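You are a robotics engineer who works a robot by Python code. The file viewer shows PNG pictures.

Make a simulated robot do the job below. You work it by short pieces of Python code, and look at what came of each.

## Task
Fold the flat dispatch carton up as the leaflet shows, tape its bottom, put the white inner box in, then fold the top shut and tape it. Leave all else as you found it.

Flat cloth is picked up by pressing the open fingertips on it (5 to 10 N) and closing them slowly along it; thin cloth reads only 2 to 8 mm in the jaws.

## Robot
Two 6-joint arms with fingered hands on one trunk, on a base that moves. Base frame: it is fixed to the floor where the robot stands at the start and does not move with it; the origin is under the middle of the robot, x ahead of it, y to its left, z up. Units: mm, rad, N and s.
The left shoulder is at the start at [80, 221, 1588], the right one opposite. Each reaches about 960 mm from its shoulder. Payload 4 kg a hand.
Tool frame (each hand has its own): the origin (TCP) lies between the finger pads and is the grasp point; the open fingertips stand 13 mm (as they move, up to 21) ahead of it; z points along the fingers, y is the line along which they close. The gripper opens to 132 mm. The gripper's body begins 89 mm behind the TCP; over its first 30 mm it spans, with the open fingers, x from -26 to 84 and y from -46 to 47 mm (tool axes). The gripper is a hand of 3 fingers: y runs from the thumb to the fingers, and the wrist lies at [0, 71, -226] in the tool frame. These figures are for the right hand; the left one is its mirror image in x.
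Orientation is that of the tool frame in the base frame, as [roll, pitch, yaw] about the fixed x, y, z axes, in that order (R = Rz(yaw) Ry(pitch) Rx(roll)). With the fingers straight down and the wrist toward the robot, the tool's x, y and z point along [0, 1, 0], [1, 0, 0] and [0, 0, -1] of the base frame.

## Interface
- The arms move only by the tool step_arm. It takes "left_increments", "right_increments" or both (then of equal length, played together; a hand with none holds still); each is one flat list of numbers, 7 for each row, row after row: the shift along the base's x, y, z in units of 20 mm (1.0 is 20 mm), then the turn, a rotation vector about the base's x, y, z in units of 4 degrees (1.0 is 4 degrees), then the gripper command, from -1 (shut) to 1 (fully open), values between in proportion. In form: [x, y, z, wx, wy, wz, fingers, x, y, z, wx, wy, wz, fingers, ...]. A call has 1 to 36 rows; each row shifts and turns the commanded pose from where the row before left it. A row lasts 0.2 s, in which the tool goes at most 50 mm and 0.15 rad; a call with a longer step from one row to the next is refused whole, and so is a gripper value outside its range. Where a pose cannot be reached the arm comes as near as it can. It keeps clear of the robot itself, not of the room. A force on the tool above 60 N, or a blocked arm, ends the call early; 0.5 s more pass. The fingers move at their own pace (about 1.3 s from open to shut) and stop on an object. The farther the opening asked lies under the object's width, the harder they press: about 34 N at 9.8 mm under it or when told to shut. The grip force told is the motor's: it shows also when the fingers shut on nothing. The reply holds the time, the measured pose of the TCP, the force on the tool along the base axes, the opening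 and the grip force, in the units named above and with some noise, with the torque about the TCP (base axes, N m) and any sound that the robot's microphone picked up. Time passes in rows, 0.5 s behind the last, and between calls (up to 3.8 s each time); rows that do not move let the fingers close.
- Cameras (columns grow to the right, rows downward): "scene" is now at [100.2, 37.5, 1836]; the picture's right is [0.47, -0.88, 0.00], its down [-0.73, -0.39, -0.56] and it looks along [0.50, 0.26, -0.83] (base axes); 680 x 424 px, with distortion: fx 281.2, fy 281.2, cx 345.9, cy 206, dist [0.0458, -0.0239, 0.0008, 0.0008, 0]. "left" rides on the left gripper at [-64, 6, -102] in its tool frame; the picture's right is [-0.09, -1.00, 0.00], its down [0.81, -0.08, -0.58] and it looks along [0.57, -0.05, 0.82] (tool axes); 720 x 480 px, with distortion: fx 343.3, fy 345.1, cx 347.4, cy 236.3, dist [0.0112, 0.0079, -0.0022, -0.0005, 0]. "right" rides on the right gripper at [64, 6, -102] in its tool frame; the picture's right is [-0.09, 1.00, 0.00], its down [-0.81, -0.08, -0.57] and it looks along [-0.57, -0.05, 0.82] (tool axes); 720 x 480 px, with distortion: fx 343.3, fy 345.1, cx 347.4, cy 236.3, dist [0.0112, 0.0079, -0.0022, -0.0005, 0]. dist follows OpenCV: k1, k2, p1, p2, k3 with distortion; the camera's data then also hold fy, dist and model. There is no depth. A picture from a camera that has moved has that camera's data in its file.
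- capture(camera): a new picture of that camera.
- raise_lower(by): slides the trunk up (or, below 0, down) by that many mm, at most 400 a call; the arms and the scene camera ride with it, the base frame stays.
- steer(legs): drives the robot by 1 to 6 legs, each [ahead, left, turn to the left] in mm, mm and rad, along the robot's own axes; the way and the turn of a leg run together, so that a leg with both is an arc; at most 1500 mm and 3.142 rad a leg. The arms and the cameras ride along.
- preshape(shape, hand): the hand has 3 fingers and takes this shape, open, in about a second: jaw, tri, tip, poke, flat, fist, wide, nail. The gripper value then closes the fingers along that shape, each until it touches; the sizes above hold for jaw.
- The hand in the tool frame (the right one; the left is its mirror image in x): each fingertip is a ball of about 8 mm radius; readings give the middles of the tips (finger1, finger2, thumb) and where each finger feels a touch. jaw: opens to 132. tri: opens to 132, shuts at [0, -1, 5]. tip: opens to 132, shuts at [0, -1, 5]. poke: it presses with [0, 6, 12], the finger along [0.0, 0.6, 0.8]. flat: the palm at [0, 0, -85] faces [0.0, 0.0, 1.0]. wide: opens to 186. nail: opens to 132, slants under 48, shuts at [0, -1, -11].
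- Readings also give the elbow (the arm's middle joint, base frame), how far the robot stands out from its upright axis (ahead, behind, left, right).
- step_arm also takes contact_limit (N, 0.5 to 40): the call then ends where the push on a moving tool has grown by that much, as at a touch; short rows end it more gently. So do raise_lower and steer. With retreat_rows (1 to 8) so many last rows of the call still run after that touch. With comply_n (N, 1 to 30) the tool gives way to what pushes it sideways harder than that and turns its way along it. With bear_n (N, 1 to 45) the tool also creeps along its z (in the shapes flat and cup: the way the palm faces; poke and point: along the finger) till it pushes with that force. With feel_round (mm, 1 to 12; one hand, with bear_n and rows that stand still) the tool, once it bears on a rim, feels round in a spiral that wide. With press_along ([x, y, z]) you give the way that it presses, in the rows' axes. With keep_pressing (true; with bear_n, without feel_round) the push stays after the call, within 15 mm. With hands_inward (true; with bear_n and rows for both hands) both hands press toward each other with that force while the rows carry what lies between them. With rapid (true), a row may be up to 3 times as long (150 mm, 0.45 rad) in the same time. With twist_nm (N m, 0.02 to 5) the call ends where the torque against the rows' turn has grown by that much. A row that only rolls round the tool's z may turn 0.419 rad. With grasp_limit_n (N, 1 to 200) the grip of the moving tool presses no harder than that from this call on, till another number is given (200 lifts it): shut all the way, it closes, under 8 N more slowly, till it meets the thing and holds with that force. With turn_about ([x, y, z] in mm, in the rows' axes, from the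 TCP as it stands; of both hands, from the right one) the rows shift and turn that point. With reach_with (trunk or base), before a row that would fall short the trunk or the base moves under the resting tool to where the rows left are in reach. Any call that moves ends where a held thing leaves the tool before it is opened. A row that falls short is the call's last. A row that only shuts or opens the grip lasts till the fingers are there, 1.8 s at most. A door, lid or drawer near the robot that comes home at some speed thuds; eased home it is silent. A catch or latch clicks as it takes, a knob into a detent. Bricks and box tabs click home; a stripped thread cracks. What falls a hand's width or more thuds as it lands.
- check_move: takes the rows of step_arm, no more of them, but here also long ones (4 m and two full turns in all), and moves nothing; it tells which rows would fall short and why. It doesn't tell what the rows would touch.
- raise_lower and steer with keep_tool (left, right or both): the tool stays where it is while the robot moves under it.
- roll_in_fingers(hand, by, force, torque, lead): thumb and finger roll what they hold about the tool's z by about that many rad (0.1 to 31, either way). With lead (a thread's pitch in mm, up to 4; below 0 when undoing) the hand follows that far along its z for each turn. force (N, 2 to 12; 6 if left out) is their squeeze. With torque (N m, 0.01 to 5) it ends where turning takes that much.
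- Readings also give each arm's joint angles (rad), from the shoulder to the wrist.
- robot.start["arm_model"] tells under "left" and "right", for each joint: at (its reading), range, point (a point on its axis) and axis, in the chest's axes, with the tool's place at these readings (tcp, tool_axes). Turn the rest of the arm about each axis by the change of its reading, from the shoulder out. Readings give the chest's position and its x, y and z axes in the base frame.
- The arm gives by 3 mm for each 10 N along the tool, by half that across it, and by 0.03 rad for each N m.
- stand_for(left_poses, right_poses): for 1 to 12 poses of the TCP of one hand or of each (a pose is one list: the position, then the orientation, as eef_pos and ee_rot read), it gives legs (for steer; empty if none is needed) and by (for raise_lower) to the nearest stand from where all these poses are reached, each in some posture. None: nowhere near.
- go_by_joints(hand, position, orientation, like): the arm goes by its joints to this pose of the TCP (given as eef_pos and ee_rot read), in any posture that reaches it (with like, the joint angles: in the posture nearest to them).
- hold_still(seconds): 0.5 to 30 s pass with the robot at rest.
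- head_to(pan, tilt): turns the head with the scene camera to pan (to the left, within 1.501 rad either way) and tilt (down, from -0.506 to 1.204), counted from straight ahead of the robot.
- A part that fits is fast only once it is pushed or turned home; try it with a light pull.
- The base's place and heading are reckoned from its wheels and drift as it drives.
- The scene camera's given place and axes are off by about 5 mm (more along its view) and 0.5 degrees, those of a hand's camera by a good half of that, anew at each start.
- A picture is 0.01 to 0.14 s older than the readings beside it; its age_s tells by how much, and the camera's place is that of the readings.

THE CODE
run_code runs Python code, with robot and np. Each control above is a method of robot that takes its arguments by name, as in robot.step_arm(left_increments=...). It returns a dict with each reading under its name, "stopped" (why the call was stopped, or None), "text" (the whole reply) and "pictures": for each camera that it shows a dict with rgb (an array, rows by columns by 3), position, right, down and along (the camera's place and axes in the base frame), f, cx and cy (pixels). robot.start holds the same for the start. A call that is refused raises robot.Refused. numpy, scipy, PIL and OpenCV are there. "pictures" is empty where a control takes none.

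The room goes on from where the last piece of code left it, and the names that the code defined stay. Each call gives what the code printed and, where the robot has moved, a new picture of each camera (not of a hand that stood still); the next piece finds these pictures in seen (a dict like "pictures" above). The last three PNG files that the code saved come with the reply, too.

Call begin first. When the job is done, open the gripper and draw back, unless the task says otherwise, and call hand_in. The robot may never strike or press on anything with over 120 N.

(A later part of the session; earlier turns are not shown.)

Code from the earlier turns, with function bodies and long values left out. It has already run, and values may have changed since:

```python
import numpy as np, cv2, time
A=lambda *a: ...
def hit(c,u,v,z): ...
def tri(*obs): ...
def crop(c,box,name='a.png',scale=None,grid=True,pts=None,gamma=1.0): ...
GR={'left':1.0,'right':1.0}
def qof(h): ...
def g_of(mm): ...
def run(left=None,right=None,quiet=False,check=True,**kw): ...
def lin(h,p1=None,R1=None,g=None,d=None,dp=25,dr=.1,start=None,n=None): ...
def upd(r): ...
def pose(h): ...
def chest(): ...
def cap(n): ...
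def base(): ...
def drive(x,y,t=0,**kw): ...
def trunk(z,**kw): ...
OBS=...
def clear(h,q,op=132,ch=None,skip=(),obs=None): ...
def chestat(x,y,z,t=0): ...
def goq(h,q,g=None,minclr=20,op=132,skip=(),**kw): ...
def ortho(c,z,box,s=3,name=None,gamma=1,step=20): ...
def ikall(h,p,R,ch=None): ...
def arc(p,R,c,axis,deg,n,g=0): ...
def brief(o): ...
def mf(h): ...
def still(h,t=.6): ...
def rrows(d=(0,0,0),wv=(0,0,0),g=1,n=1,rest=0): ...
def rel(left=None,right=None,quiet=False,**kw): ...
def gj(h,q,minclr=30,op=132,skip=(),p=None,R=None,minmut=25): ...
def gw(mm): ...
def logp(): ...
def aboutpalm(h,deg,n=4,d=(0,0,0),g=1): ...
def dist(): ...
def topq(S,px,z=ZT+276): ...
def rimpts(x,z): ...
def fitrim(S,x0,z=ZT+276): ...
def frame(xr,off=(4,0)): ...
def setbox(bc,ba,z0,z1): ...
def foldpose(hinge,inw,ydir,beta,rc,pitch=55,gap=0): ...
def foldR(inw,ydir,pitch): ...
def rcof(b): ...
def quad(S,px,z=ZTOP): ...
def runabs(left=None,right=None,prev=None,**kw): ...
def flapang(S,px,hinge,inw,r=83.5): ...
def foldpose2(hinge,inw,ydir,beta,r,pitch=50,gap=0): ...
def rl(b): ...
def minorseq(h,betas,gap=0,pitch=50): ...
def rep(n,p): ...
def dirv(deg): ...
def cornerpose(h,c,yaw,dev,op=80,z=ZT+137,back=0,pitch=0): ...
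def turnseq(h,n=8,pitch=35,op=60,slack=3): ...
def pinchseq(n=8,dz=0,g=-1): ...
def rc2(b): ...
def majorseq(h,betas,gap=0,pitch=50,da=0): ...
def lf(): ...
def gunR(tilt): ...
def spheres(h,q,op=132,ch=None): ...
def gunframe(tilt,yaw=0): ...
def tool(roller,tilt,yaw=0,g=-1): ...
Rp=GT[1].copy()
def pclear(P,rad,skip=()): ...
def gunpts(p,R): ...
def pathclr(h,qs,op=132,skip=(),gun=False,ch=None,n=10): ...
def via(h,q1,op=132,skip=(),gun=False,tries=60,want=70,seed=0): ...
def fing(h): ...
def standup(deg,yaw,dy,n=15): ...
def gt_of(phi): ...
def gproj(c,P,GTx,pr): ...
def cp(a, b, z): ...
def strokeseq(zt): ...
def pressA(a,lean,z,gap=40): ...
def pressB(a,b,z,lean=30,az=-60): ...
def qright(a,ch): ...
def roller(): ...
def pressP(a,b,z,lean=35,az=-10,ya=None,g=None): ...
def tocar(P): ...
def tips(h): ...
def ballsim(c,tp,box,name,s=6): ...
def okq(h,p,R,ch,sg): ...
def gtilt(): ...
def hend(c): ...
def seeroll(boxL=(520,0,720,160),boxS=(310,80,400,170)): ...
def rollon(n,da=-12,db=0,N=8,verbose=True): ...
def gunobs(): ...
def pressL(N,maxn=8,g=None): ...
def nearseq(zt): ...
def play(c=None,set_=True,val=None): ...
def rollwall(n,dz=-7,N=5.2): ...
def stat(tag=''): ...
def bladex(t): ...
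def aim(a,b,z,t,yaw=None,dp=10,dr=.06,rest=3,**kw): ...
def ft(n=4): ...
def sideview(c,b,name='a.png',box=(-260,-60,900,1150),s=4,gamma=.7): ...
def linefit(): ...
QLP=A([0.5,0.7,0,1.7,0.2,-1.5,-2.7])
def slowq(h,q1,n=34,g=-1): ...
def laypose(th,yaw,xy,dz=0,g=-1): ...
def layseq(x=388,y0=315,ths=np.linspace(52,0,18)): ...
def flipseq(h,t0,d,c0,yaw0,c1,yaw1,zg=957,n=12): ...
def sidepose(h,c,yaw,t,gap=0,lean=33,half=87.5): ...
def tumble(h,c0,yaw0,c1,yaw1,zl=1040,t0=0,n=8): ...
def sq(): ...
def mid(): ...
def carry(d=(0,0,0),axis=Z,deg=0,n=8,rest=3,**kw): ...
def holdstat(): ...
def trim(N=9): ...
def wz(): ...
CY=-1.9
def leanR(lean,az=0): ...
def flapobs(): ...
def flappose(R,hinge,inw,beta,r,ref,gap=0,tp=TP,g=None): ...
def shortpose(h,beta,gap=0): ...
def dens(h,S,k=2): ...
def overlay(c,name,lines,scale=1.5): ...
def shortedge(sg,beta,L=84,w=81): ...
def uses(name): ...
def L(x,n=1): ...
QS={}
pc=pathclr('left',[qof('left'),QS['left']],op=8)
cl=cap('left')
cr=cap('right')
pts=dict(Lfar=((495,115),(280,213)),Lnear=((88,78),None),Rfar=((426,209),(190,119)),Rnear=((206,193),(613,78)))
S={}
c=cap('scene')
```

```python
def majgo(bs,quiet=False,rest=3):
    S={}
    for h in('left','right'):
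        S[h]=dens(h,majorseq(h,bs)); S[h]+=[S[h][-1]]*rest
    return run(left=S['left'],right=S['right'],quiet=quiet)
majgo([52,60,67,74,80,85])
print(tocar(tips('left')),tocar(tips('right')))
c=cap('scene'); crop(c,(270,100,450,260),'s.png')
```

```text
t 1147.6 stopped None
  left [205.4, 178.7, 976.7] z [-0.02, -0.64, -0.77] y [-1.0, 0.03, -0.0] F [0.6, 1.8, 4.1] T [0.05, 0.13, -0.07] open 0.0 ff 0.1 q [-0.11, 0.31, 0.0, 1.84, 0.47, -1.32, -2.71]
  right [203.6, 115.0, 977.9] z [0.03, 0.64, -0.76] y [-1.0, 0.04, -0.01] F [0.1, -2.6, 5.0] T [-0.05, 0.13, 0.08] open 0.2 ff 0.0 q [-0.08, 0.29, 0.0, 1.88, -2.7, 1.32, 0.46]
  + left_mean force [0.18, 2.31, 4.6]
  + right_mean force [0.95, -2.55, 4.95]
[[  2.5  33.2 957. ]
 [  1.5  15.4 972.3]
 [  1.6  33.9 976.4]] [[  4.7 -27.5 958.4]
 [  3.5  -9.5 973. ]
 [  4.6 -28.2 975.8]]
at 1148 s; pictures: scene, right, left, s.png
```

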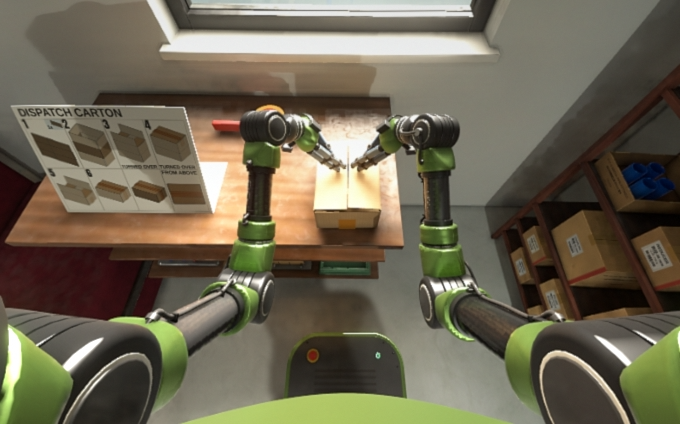

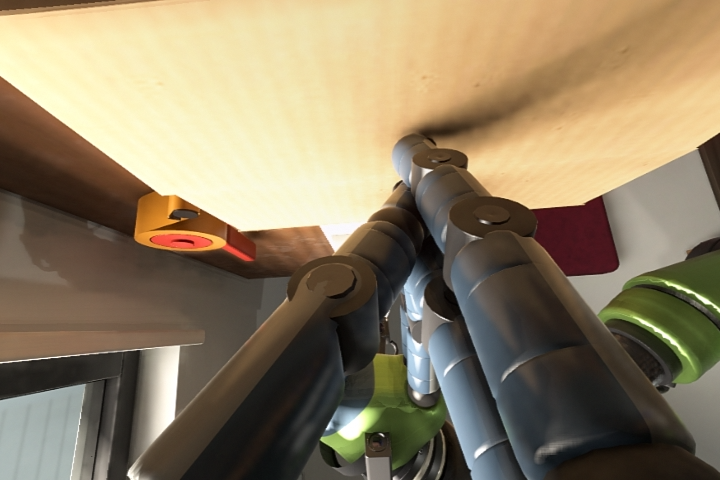

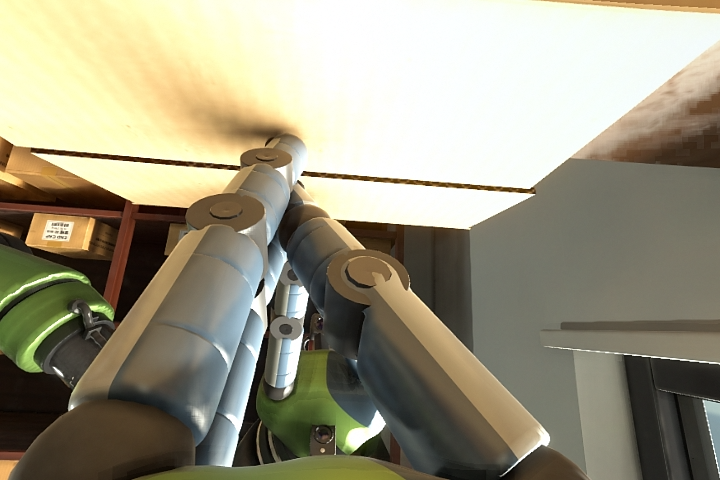

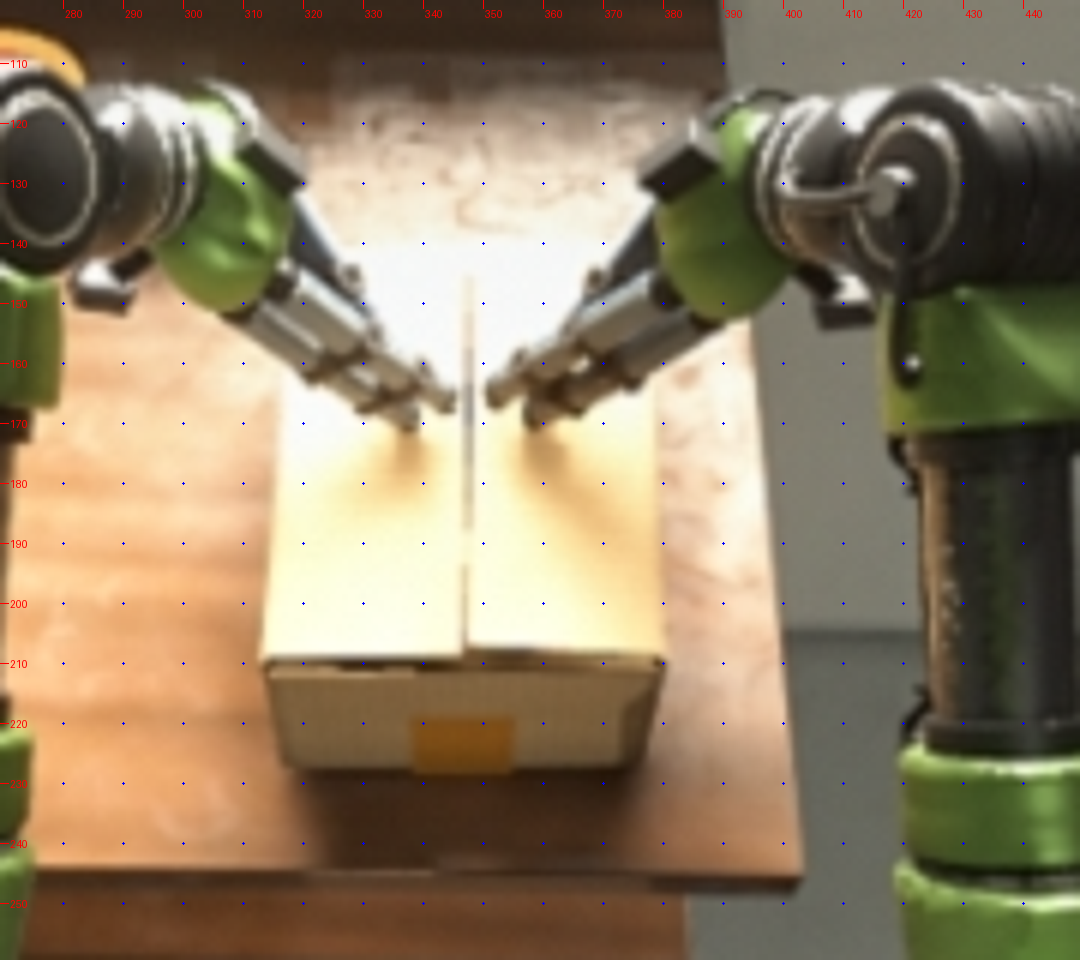

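```python
for i in range(8):
    dl=-2 if mf('left')[2]<7 else 0; dr=-2 if mf('right')[2]<7 else 0
    if dl==0 and dr==0: break
    rel(left=rrows((0,0,dl),g=1,n=1,rest=4),right=rrows((0,0,dr),g=1,n=1,rest=4),quiet=True)
    print(dl,dr,mf('left').round(1),mf('right').round(1),tocar(tips('left'))[0],tocar(tips('right'))[0])
upd(robot.hold_still(seconds=25)); print(mf('left').round(1),mf('right').round(1),tocar(tips('left'))[0],tocar(tips('right'))[0])
c=cap('scene'); crop(c,(270,100,450,260),'s.png')
```

```text
-2 -2 [0.2 1.4 4.2] [-0.1 -1.9  4.4] [  2.9  32.9 955.6] [  5.7 -25.6 956.7]
-2 -2 [-0.9  1.6  6.3] [ 0.7 -0.7  4.1] [  2.9  34.4 953.6] [  5.6 -26.7 955.3]
-2 -2 [-1.6  2.   9.4] [ 0.7 -1.   5.7] [  3.6  35.  953.7] [  5.1 -28.4 953. ]
0 -2 [-3.3  0.2  8. ] [-0.9 -0.5 10.2] [ 12.4  34.9 954.7] [  3.8 -26.2 953.1]
[ 0.9 -0.4  6.4] [-1.5  0.4  8.7] [ 16.7  34.3 953.7] [ 16.1 -26.7 953.4]
at 1179 s; pictures: scene, right, left, s.png
```

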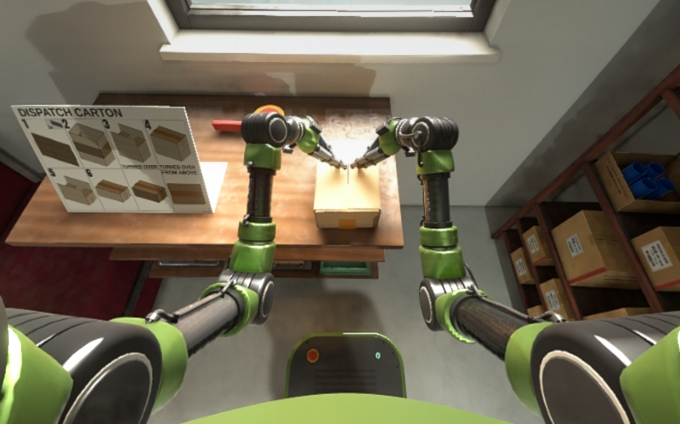

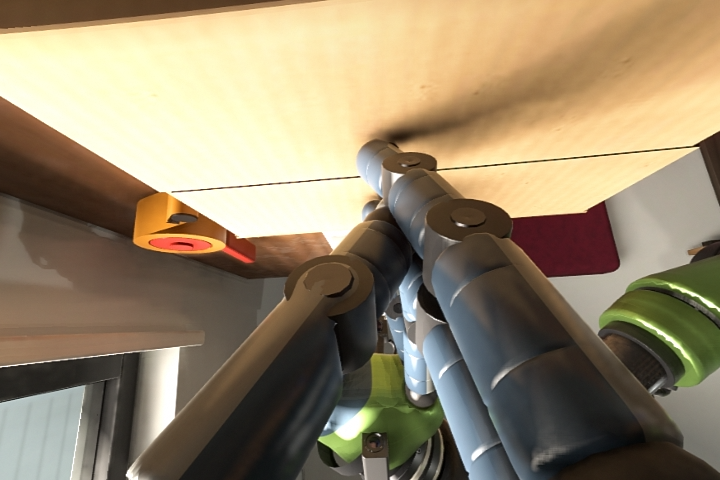

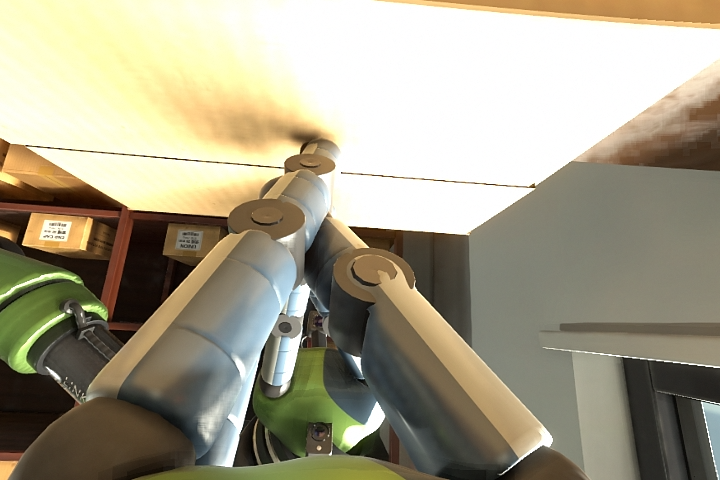

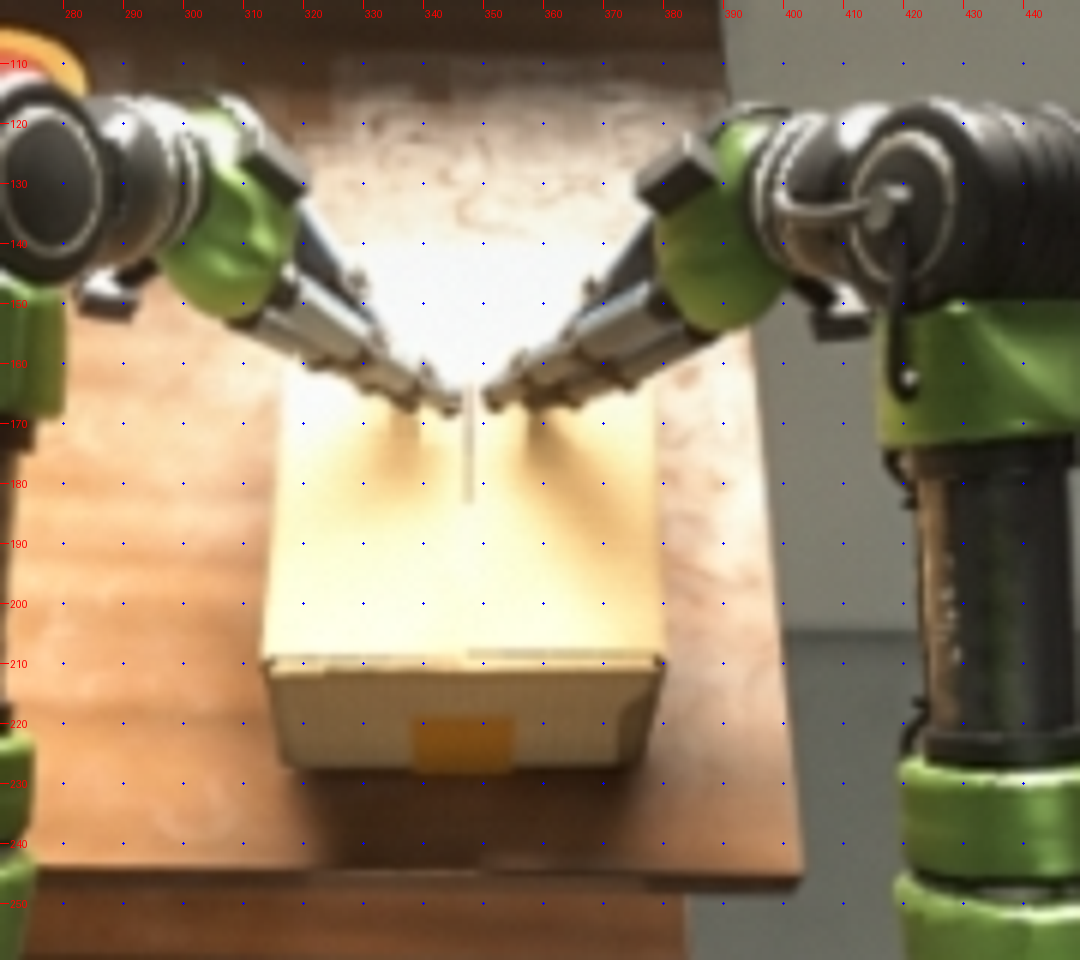

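```python
for bta in (84,78,72,66,60):
    majgo([bta],quiet=True,rest=4); print(bta,mf('left').round(1),mf('right').round(1),tocar(tips('left'))[0],tocar(tips('right'))[0])
rel(left=rrows((0,70,90),g=1,n=6,rest=2),right=rrows((0,-70,90),g=1,n=6,rest=2))
c=cap('scene'); crop(c,(270,100,450,260),'s.png')
```

```text
84 [1.  0.  2.7] [0.2 0.8 2.6] [ 19.5  37.8 957.1] [ 14.9 -32.3 954.3]
78 [0.2 0.4 1.5] [ 0.2 -0.4  1.7] [ 19.4  40.7 964.4] [ 12.3 -32.1 963.7]
72 [0.3 0.5 0.7] [0.  0.1 1. ] [ 17.7  41.1 968.5] [ 11.2 -35.  967.1]
66 [-0.  -0.   0.1] [ 0.   0.  -0.3] [ 19.   48.1 973.9] [ 11.1 -39.8 972.9]
60 [0.1 0.  0.2] [-0.1 -0.1 -0. ] [ 20.1  50.7 978.2] [  9.2 -40.9 977.5]
t 1191.6 stopped None
  left [206.9, 262.1, 1086.2] z [-0.02, -0.64, -0.76] y [-1.0, 0.03, -0.0] F [0.3, -0.4, 0.5] T [0.02, 0.02, 0.0] open 126.0 ff 0.1 q [0.07, 0.48, 0.0, 1.96, 0.59, -1.63, -2.69]
  right [201.5, 34.3, 1086.4] z [0.02, 0.64, -0.77] y [-1.0, 0.03, 0.0] F [-0.4, -0.1, -0.8] T [-0.01, -0.01, 0.0] open 0.0 ff 0.2 q [0.1, 0.46, 0.0, 2.0, -2.58, 1.64, 0.48]
  + left_mean force [-0.22, 0.0, -0.08]
  + right_mean force [-0.03, -0.24, -0.06]
at 1192 s; pictures: scene, right, left, s.png
```

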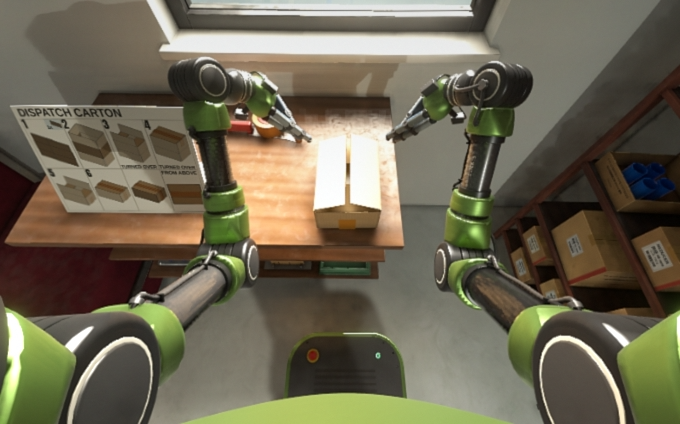

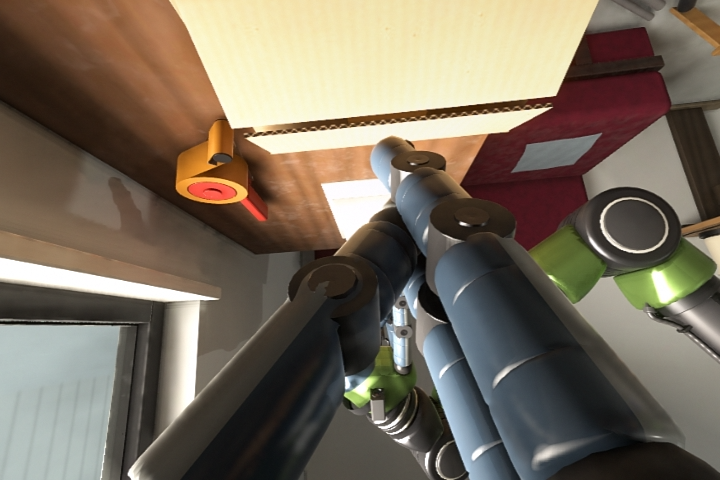

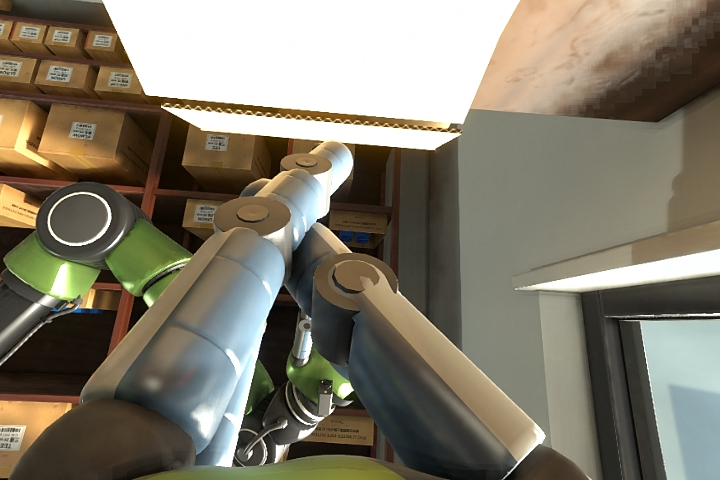

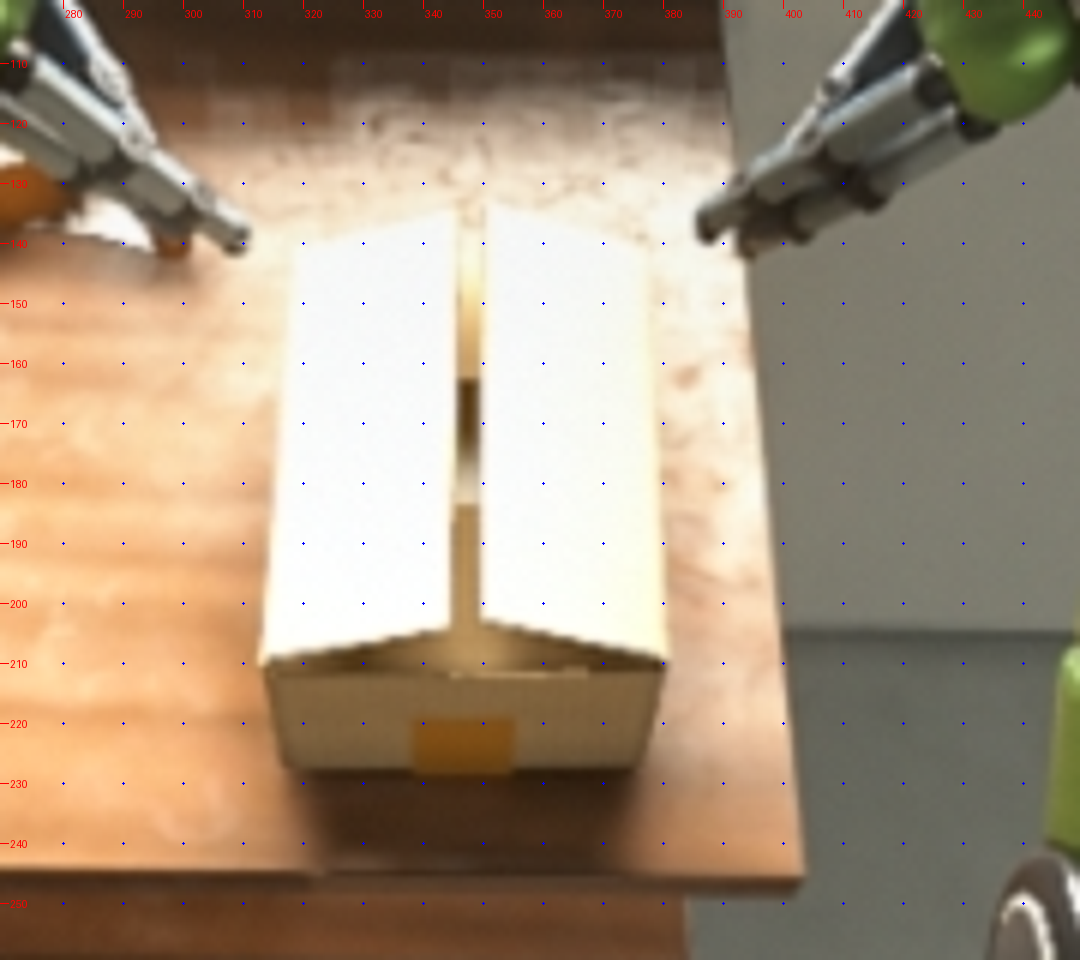

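```python
for h in('left','right'): upd(robot.preshape(shape='jaw',hand=h)); GR[h]=1
OBS.pop('fl');OBS.pop('fr'); setbox(cp(0,3,0),dirv(CY),838,975)
import linecache
ks=sorted([k for k in linecache.cache if k.startswith('code')],key=lambda s:int(s[4:])); print(len(ks),ks[:3],ks[-3:])
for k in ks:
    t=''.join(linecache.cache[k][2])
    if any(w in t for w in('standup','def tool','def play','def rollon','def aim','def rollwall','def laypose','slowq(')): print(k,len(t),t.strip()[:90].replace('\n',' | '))
```

```text
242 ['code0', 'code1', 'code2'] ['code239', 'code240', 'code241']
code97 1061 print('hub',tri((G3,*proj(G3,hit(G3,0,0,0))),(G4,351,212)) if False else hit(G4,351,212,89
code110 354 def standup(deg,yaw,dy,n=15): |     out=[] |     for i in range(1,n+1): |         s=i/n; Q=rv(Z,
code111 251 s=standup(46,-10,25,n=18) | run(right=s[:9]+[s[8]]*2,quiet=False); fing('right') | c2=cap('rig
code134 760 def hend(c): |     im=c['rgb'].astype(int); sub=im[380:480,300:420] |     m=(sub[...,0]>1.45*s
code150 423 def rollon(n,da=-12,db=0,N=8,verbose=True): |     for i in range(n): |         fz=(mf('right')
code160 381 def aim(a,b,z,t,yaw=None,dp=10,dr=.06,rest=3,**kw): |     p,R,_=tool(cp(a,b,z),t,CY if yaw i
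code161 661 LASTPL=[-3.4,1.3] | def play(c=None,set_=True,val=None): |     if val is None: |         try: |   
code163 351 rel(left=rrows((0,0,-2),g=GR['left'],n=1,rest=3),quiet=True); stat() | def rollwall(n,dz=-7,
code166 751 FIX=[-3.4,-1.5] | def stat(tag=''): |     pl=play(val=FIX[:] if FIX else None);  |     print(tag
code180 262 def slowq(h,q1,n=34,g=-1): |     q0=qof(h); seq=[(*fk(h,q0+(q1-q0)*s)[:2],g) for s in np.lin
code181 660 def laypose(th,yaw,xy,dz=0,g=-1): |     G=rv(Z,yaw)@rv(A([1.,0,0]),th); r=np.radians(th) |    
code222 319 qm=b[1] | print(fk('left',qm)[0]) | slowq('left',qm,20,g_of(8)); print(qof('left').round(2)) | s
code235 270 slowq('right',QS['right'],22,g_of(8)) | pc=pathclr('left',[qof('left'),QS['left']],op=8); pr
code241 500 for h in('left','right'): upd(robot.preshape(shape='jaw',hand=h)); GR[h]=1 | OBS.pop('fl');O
at 1193 s; pictures: scene, right, left
```

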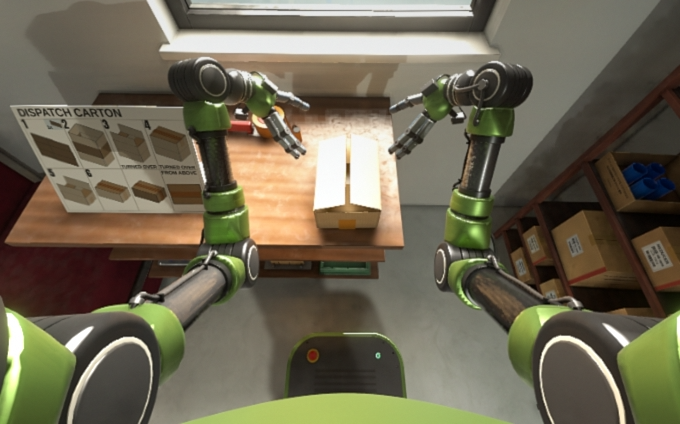

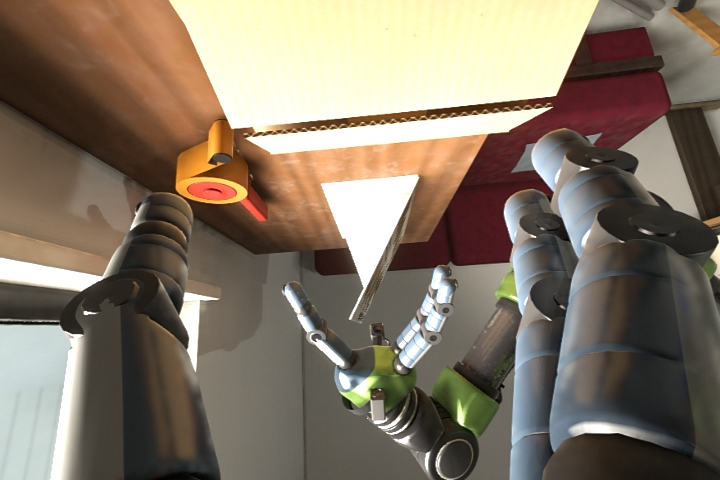

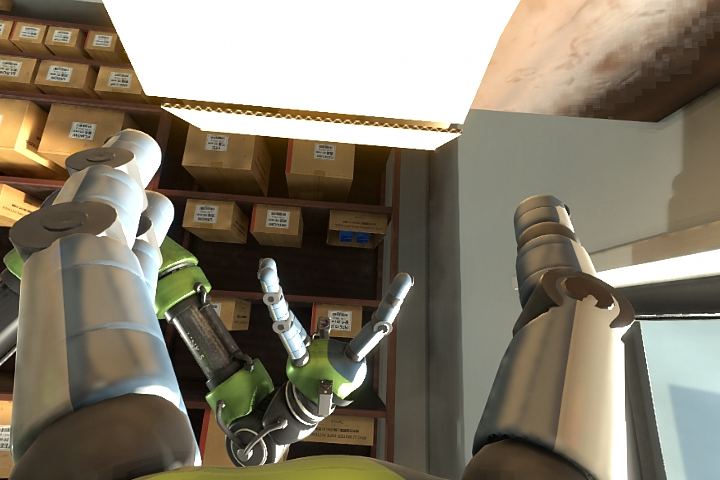

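```python
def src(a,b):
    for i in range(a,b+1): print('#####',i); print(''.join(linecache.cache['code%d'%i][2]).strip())
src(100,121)
```

```text
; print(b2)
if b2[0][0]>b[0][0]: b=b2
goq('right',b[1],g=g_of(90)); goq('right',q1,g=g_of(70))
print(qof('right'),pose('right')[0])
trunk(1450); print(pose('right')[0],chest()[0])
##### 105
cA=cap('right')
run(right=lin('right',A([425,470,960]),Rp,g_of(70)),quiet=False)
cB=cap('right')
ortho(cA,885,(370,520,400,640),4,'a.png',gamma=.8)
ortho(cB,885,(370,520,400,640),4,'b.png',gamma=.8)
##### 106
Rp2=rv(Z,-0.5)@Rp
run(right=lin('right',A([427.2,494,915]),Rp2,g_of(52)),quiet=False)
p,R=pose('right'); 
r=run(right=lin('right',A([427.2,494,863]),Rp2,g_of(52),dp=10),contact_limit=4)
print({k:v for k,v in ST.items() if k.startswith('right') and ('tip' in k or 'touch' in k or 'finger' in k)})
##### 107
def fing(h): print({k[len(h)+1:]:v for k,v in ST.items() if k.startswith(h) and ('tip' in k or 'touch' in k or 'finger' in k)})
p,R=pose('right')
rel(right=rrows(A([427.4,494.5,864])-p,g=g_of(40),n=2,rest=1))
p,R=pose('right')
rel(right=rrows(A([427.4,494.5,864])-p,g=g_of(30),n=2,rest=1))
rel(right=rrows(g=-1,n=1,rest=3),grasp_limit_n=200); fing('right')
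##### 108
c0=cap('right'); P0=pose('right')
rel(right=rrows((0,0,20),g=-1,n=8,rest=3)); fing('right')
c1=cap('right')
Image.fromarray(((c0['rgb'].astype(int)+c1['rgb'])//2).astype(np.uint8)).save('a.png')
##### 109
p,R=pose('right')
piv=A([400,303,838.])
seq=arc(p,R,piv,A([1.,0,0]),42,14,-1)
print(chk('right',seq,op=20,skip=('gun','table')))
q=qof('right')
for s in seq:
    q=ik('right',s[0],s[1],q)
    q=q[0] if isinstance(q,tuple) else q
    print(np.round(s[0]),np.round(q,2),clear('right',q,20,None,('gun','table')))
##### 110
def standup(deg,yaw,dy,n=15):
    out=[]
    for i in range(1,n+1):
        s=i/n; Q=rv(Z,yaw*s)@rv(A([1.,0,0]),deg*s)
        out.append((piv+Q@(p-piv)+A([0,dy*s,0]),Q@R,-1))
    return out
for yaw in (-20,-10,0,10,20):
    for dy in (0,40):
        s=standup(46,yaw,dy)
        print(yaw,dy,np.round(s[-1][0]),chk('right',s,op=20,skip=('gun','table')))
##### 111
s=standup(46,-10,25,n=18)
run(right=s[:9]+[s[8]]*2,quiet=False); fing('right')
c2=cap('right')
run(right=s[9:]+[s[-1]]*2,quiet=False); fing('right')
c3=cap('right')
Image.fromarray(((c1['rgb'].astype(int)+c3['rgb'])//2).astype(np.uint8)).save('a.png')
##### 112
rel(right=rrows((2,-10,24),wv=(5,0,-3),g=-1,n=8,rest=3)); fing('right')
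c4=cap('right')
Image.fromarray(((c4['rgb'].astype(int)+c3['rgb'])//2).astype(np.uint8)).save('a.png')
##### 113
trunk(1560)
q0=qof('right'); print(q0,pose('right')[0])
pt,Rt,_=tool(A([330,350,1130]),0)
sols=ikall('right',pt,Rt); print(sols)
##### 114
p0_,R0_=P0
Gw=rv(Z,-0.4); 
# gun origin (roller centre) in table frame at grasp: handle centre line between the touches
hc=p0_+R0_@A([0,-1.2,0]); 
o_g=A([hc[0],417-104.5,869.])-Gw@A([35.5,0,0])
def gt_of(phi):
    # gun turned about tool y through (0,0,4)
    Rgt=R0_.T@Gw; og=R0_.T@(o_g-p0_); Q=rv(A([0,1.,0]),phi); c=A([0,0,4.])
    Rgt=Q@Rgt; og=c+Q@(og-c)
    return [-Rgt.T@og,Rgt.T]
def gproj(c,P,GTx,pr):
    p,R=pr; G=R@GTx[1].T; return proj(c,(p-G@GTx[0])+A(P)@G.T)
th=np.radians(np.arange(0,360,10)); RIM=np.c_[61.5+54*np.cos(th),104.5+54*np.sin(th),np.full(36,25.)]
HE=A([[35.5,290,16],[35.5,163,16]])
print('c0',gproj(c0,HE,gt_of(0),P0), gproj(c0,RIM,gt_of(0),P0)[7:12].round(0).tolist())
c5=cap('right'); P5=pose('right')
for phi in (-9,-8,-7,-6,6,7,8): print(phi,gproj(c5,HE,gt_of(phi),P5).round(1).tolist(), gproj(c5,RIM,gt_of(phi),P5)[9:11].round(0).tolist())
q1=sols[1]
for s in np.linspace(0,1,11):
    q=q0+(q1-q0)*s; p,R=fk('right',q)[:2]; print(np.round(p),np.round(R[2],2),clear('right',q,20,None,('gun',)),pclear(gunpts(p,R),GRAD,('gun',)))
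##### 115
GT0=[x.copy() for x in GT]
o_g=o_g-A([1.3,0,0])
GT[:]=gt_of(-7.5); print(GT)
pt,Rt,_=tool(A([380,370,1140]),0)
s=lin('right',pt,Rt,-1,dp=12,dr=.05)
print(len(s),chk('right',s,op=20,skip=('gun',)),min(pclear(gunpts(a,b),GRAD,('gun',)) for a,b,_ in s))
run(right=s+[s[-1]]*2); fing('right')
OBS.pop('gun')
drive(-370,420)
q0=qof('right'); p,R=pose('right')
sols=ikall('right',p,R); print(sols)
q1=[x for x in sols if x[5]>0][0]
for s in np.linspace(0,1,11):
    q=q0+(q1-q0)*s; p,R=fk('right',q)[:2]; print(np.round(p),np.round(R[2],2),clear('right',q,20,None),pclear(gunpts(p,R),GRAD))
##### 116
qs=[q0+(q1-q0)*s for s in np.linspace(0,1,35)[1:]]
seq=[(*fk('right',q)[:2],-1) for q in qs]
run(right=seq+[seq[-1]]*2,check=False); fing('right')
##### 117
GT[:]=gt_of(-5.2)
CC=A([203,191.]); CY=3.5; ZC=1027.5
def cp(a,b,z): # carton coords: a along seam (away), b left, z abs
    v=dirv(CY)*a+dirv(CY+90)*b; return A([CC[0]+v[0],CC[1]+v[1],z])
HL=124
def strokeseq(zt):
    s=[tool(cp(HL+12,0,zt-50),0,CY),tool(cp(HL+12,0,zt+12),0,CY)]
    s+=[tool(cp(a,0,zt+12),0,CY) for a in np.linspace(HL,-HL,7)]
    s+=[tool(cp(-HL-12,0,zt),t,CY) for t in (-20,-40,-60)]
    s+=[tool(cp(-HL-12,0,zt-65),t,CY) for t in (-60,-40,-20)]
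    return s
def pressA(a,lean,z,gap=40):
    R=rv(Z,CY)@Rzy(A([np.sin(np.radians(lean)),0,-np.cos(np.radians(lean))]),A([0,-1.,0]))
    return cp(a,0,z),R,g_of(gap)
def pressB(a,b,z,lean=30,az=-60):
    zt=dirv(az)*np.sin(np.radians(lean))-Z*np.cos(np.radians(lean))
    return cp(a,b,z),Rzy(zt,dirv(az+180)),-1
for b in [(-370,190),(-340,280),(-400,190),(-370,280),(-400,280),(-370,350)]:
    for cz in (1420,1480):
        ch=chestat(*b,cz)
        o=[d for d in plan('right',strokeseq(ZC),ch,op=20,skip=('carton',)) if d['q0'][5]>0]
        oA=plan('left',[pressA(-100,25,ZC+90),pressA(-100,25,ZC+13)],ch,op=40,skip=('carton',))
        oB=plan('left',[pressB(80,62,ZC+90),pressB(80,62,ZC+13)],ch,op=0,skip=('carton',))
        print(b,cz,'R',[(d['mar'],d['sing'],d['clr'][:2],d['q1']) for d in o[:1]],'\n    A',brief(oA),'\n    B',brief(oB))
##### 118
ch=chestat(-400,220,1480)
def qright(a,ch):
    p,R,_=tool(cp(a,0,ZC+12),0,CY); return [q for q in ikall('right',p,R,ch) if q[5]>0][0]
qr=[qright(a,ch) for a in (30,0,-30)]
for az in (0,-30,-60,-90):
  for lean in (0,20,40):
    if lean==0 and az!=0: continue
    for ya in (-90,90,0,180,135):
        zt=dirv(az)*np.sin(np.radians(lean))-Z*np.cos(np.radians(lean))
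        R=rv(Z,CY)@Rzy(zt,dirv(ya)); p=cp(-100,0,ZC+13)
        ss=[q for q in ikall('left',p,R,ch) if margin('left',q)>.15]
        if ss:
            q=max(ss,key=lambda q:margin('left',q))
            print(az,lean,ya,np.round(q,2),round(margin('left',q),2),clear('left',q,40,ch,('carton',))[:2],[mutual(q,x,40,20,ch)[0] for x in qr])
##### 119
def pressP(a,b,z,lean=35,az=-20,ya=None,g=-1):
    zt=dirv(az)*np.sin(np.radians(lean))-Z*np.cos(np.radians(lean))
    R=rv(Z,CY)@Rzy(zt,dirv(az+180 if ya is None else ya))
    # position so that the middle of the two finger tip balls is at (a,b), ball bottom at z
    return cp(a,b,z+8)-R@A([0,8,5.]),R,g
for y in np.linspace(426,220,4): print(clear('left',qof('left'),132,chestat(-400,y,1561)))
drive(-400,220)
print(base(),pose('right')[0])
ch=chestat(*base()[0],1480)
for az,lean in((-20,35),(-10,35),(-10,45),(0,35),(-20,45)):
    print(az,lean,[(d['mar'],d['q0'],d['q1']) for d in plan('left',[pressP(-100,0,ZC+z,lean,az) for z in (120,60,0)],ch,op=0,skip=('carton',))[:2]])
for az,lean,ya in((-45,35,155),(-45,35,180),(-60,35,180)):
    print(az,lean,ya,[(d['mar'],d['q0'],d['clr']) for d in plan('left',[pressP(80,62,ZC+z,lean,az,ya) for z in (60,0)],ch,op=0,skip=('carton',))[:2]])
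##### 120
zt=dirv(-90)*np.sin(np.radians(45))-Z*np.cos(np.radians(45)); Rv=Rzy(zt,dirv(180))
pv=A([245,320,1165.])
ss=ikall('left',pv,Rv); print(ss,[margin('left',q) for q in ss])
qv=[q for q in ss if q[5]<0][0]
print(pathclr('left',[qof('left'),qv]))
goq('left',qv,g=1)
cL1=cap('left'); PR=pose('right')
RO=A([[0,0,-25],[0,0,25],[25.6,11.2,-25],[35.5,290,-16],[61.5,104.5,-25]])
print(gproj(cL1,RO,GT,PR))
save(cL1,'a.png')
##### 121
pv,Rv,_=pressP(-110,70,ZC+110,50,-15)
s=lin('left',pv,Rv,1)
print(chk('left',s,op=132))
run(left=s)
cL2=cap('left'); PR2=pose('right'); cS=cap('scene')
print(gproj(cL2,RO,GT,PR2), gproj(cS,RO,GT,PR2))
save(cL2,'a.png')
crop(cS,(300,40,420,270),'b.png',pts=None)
at 1193 s; pictures: none, as the robot has not moved
```

```python
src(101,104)
trunk(1560)
print(pathclr('left',[qof('left'),QLP]))
goq('left',QLP,g=1)
ch=chestat(-250,421,1561)
print([np.round(q,2) for q in ikall('right',A([425,470,1070]),Rp,ch)], qof('right').round(2), Rp)
```

```text
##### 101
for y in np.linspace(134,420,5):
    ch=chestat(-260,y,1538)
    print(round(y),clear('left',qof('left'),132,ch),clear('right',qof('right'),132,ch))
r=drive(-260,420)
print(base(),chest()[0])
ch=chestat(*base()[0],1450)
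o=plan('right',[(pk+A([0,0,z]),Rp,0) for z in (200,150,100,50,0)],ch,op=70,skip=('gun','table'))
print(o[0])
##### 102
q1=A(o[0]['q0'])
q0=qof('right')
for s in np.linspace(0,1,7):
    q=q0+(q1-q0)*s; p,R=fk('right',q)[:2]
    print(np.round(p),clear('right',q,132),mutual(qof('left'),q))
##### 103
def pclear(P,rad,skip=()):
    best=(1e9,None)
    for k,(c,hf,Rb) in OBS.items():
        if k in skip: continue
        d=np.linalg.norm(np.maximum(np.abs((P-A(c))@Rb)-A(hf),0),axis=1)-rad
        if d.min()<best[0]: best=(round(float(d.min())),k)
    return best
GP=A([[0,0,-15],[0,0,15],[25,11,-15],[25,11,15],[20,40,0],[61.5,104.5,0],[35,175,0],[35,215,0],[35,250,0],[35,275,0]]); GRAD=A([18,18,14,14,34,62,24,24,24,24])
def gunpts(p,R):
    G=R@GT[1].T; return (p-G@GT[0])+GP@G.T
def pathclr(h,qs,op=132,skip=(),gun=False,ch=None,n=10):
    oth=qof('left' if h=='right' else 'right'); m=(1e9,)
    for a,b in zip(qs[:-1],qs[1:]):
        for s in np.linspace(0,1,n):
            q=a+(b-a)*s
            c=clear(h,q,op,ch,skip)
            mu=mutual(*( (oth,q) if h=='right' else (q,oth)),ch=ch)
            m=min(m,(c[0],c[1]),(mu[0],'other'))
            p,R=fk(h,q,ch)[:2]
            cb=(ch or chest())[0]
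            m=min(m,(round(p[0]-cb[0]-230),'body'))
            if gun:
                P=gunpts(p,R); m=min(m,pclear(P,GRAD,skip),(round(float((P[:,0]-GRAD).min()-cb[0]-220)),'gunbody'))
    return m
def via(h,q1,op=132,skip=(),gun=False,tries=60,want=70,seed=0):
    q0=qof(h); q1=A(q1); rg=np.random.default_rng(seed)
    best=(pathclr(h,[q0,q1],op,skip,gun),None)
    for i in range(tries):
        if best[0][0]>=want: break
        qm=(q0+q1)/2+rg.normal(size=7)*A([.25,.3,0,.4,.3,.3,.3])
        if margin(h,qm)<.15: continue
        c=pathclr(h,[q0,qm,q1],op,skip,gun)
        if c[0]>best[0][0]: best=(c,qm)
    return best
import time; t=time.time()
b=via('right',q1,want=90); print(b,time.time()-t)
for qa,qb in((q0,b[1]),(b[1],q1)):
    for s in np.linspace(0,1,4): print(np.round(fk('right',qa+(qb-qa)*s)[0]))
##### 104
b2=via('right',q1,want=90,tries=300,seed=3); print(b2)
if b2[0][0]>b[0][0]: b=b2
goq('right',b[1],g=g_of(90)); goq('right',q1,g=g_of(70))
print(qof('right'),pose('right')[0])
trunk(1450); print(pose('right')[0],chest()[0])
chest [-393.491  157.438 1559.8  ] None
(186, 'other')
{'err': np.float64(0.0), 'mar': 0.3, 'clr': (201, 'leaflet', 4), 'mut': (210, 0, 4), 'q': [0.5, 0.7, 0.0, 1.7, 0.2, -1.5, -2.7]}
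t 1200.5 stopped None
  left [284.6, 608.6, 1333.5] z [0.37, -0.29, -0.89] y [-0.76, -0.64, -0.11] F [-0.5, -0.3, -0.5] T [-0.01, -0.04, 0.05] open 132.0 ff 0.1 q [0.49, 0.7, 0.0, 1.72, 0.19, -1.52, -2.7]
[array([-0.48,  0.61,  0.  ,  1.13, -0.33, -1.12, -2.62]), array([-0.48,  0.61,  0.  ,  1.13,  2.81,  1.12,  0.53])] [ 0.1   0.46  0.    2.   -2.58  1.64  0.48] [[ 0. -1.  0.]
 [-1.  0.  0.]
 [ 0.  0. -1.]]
at 1201 s; pictures: scene, right, left
```

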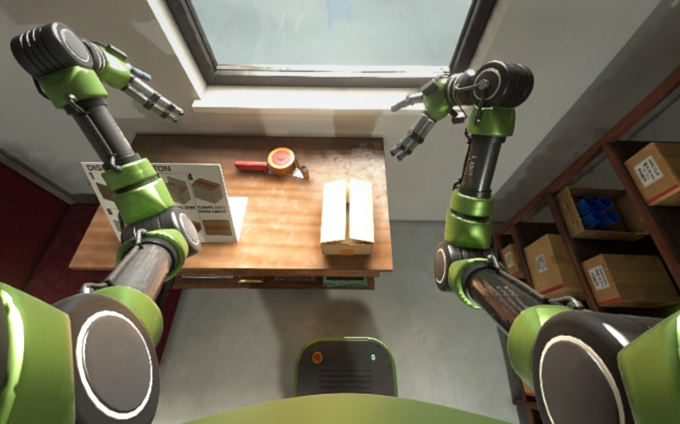

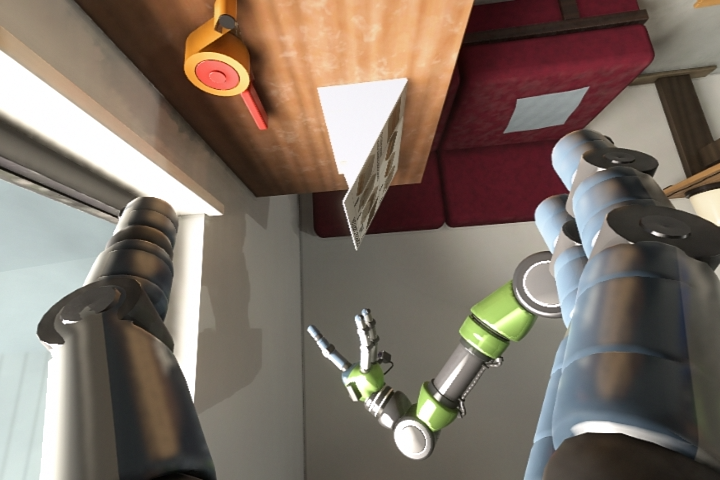

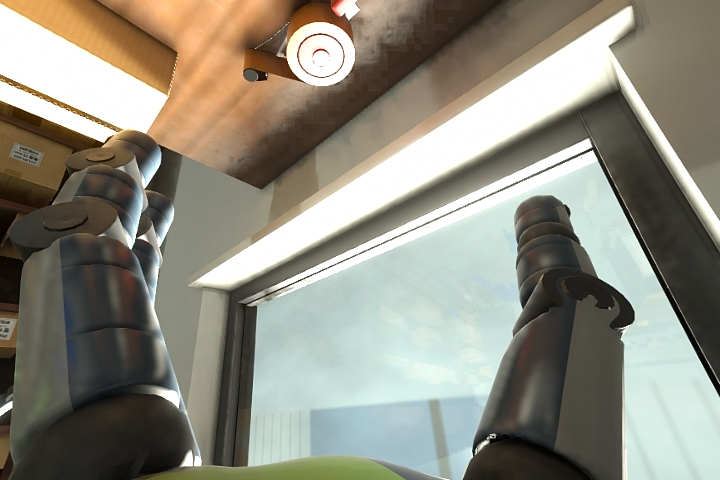

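```python
q1=okq('right',A([425,470,1130]),Rp,ch,-1); print(q1.round(2))
bb_=via('right',q1,want=90); print(bb_)
if bb_[1] is not None: goq('right',bb_[1],g=g_of(70))
goq('right',q1,g=g_of(70))
for s in np.linspace(0,1,6):
    c_=chestat(-398+s*150,159+s*264,1561); print(clear('left',qof('left'),132,c_),clear('right',qof('right'),70,c_))
```

```text
[-0.48  0.64  0.    1.26 -0.31 -1.27 -2.67]
((138, 'carton'), None)
{'err': np.float64(0.1), 'mar': 0.33, 'clr': (138, 'carton', 0), 'mut': (279, 0, 19), 'q': [-0.48, 0.64, 0.0, 1.26, -0.31, -1.27, -2.67]}
t 1211.2 stopped None
  right [274.6, 202.2, 1126.3] z [0.0, -0.0, -1.0] y [-1.0, -0.01, -0.0] F [1.2, -0.1, -0.3] T [0.06, 0.01, 0.02] open 69.5 ff 0.0 q [-0.47, 0.62, 0.0, 1.3, -0.31, -1.28, -2.69]
(209, 'leaflet', 4) (143, 'carton', 4)
(207, 'leaflet', 4) (143, 'carton', 0)
(209, 'leaflet', 4) (157, 'carton', 0)
(198, 'wall', 8) (170, 'sill', 8)
(168, 'wall', 8) (144, 'sill', 8)
(138, 'wall', 8) (120, 'sill', 8)
at 1211 s; pictures: scene, right
```

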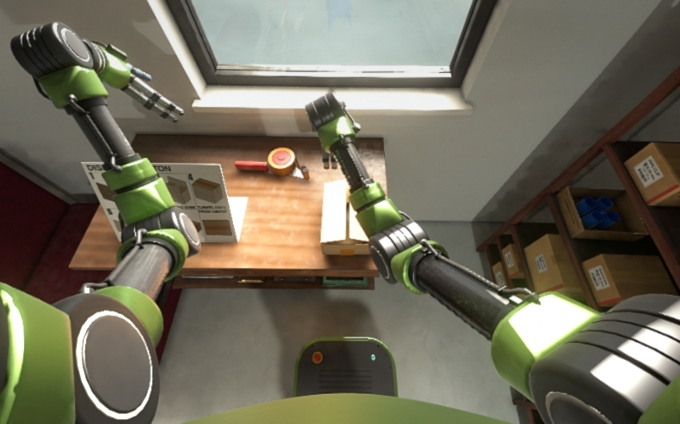

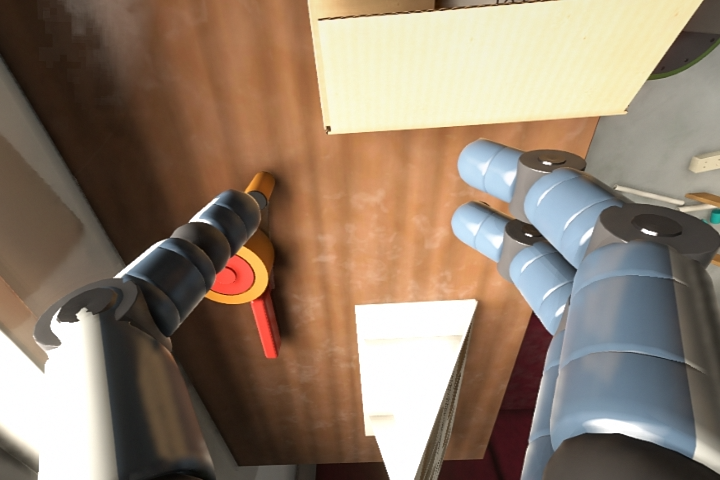

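```python
drive(-248,423); print(base())
trunk(1450); print(pose('right')[0],chest()[0])
cA=cap('right')
run(right=lin('right',A([425,470,960]),Rp,g_of(70))+[(A([425,470,960]),Rp,g_of(70))]*2)
cB=cap('right')
ortho(cA,885,(370,520,290,640),3,'a.png',gamma=.8)
ortho(cB,885,(370,520,400,640),4,'b.png',gamma=.8)
```

```text
base (array([-246.052,  420.819]), -0.013000000000000012) None
(array([-246.052,  420.819]), -0.013000000000000012)
chest [-242.507  421.739 1450.7  ] None
[ 425.776  461.077 1020.1  ] [-242.507  421.739 1450.7  ]
t 1216.8 stopped None
  right [423.6, 469.7, 959.4] z [-0.0, -0.0, -1.0] y [-1.0, 0.0, 0.0] F [-1.1, -0.1, 0.3] T [-0.01, 0.01, 0.0] open 69.5 ff 0.0 q [-0.49, 0.6, 0.0, 1.15, -0.34, -1.13, -2.62]
  + left_mean force [0.19, 0.04, -0.19]
  + right_mean force [0.09, 0.18, -0.23]
at 1217 s; pictures: scene, right, left, a.png, b.png
```

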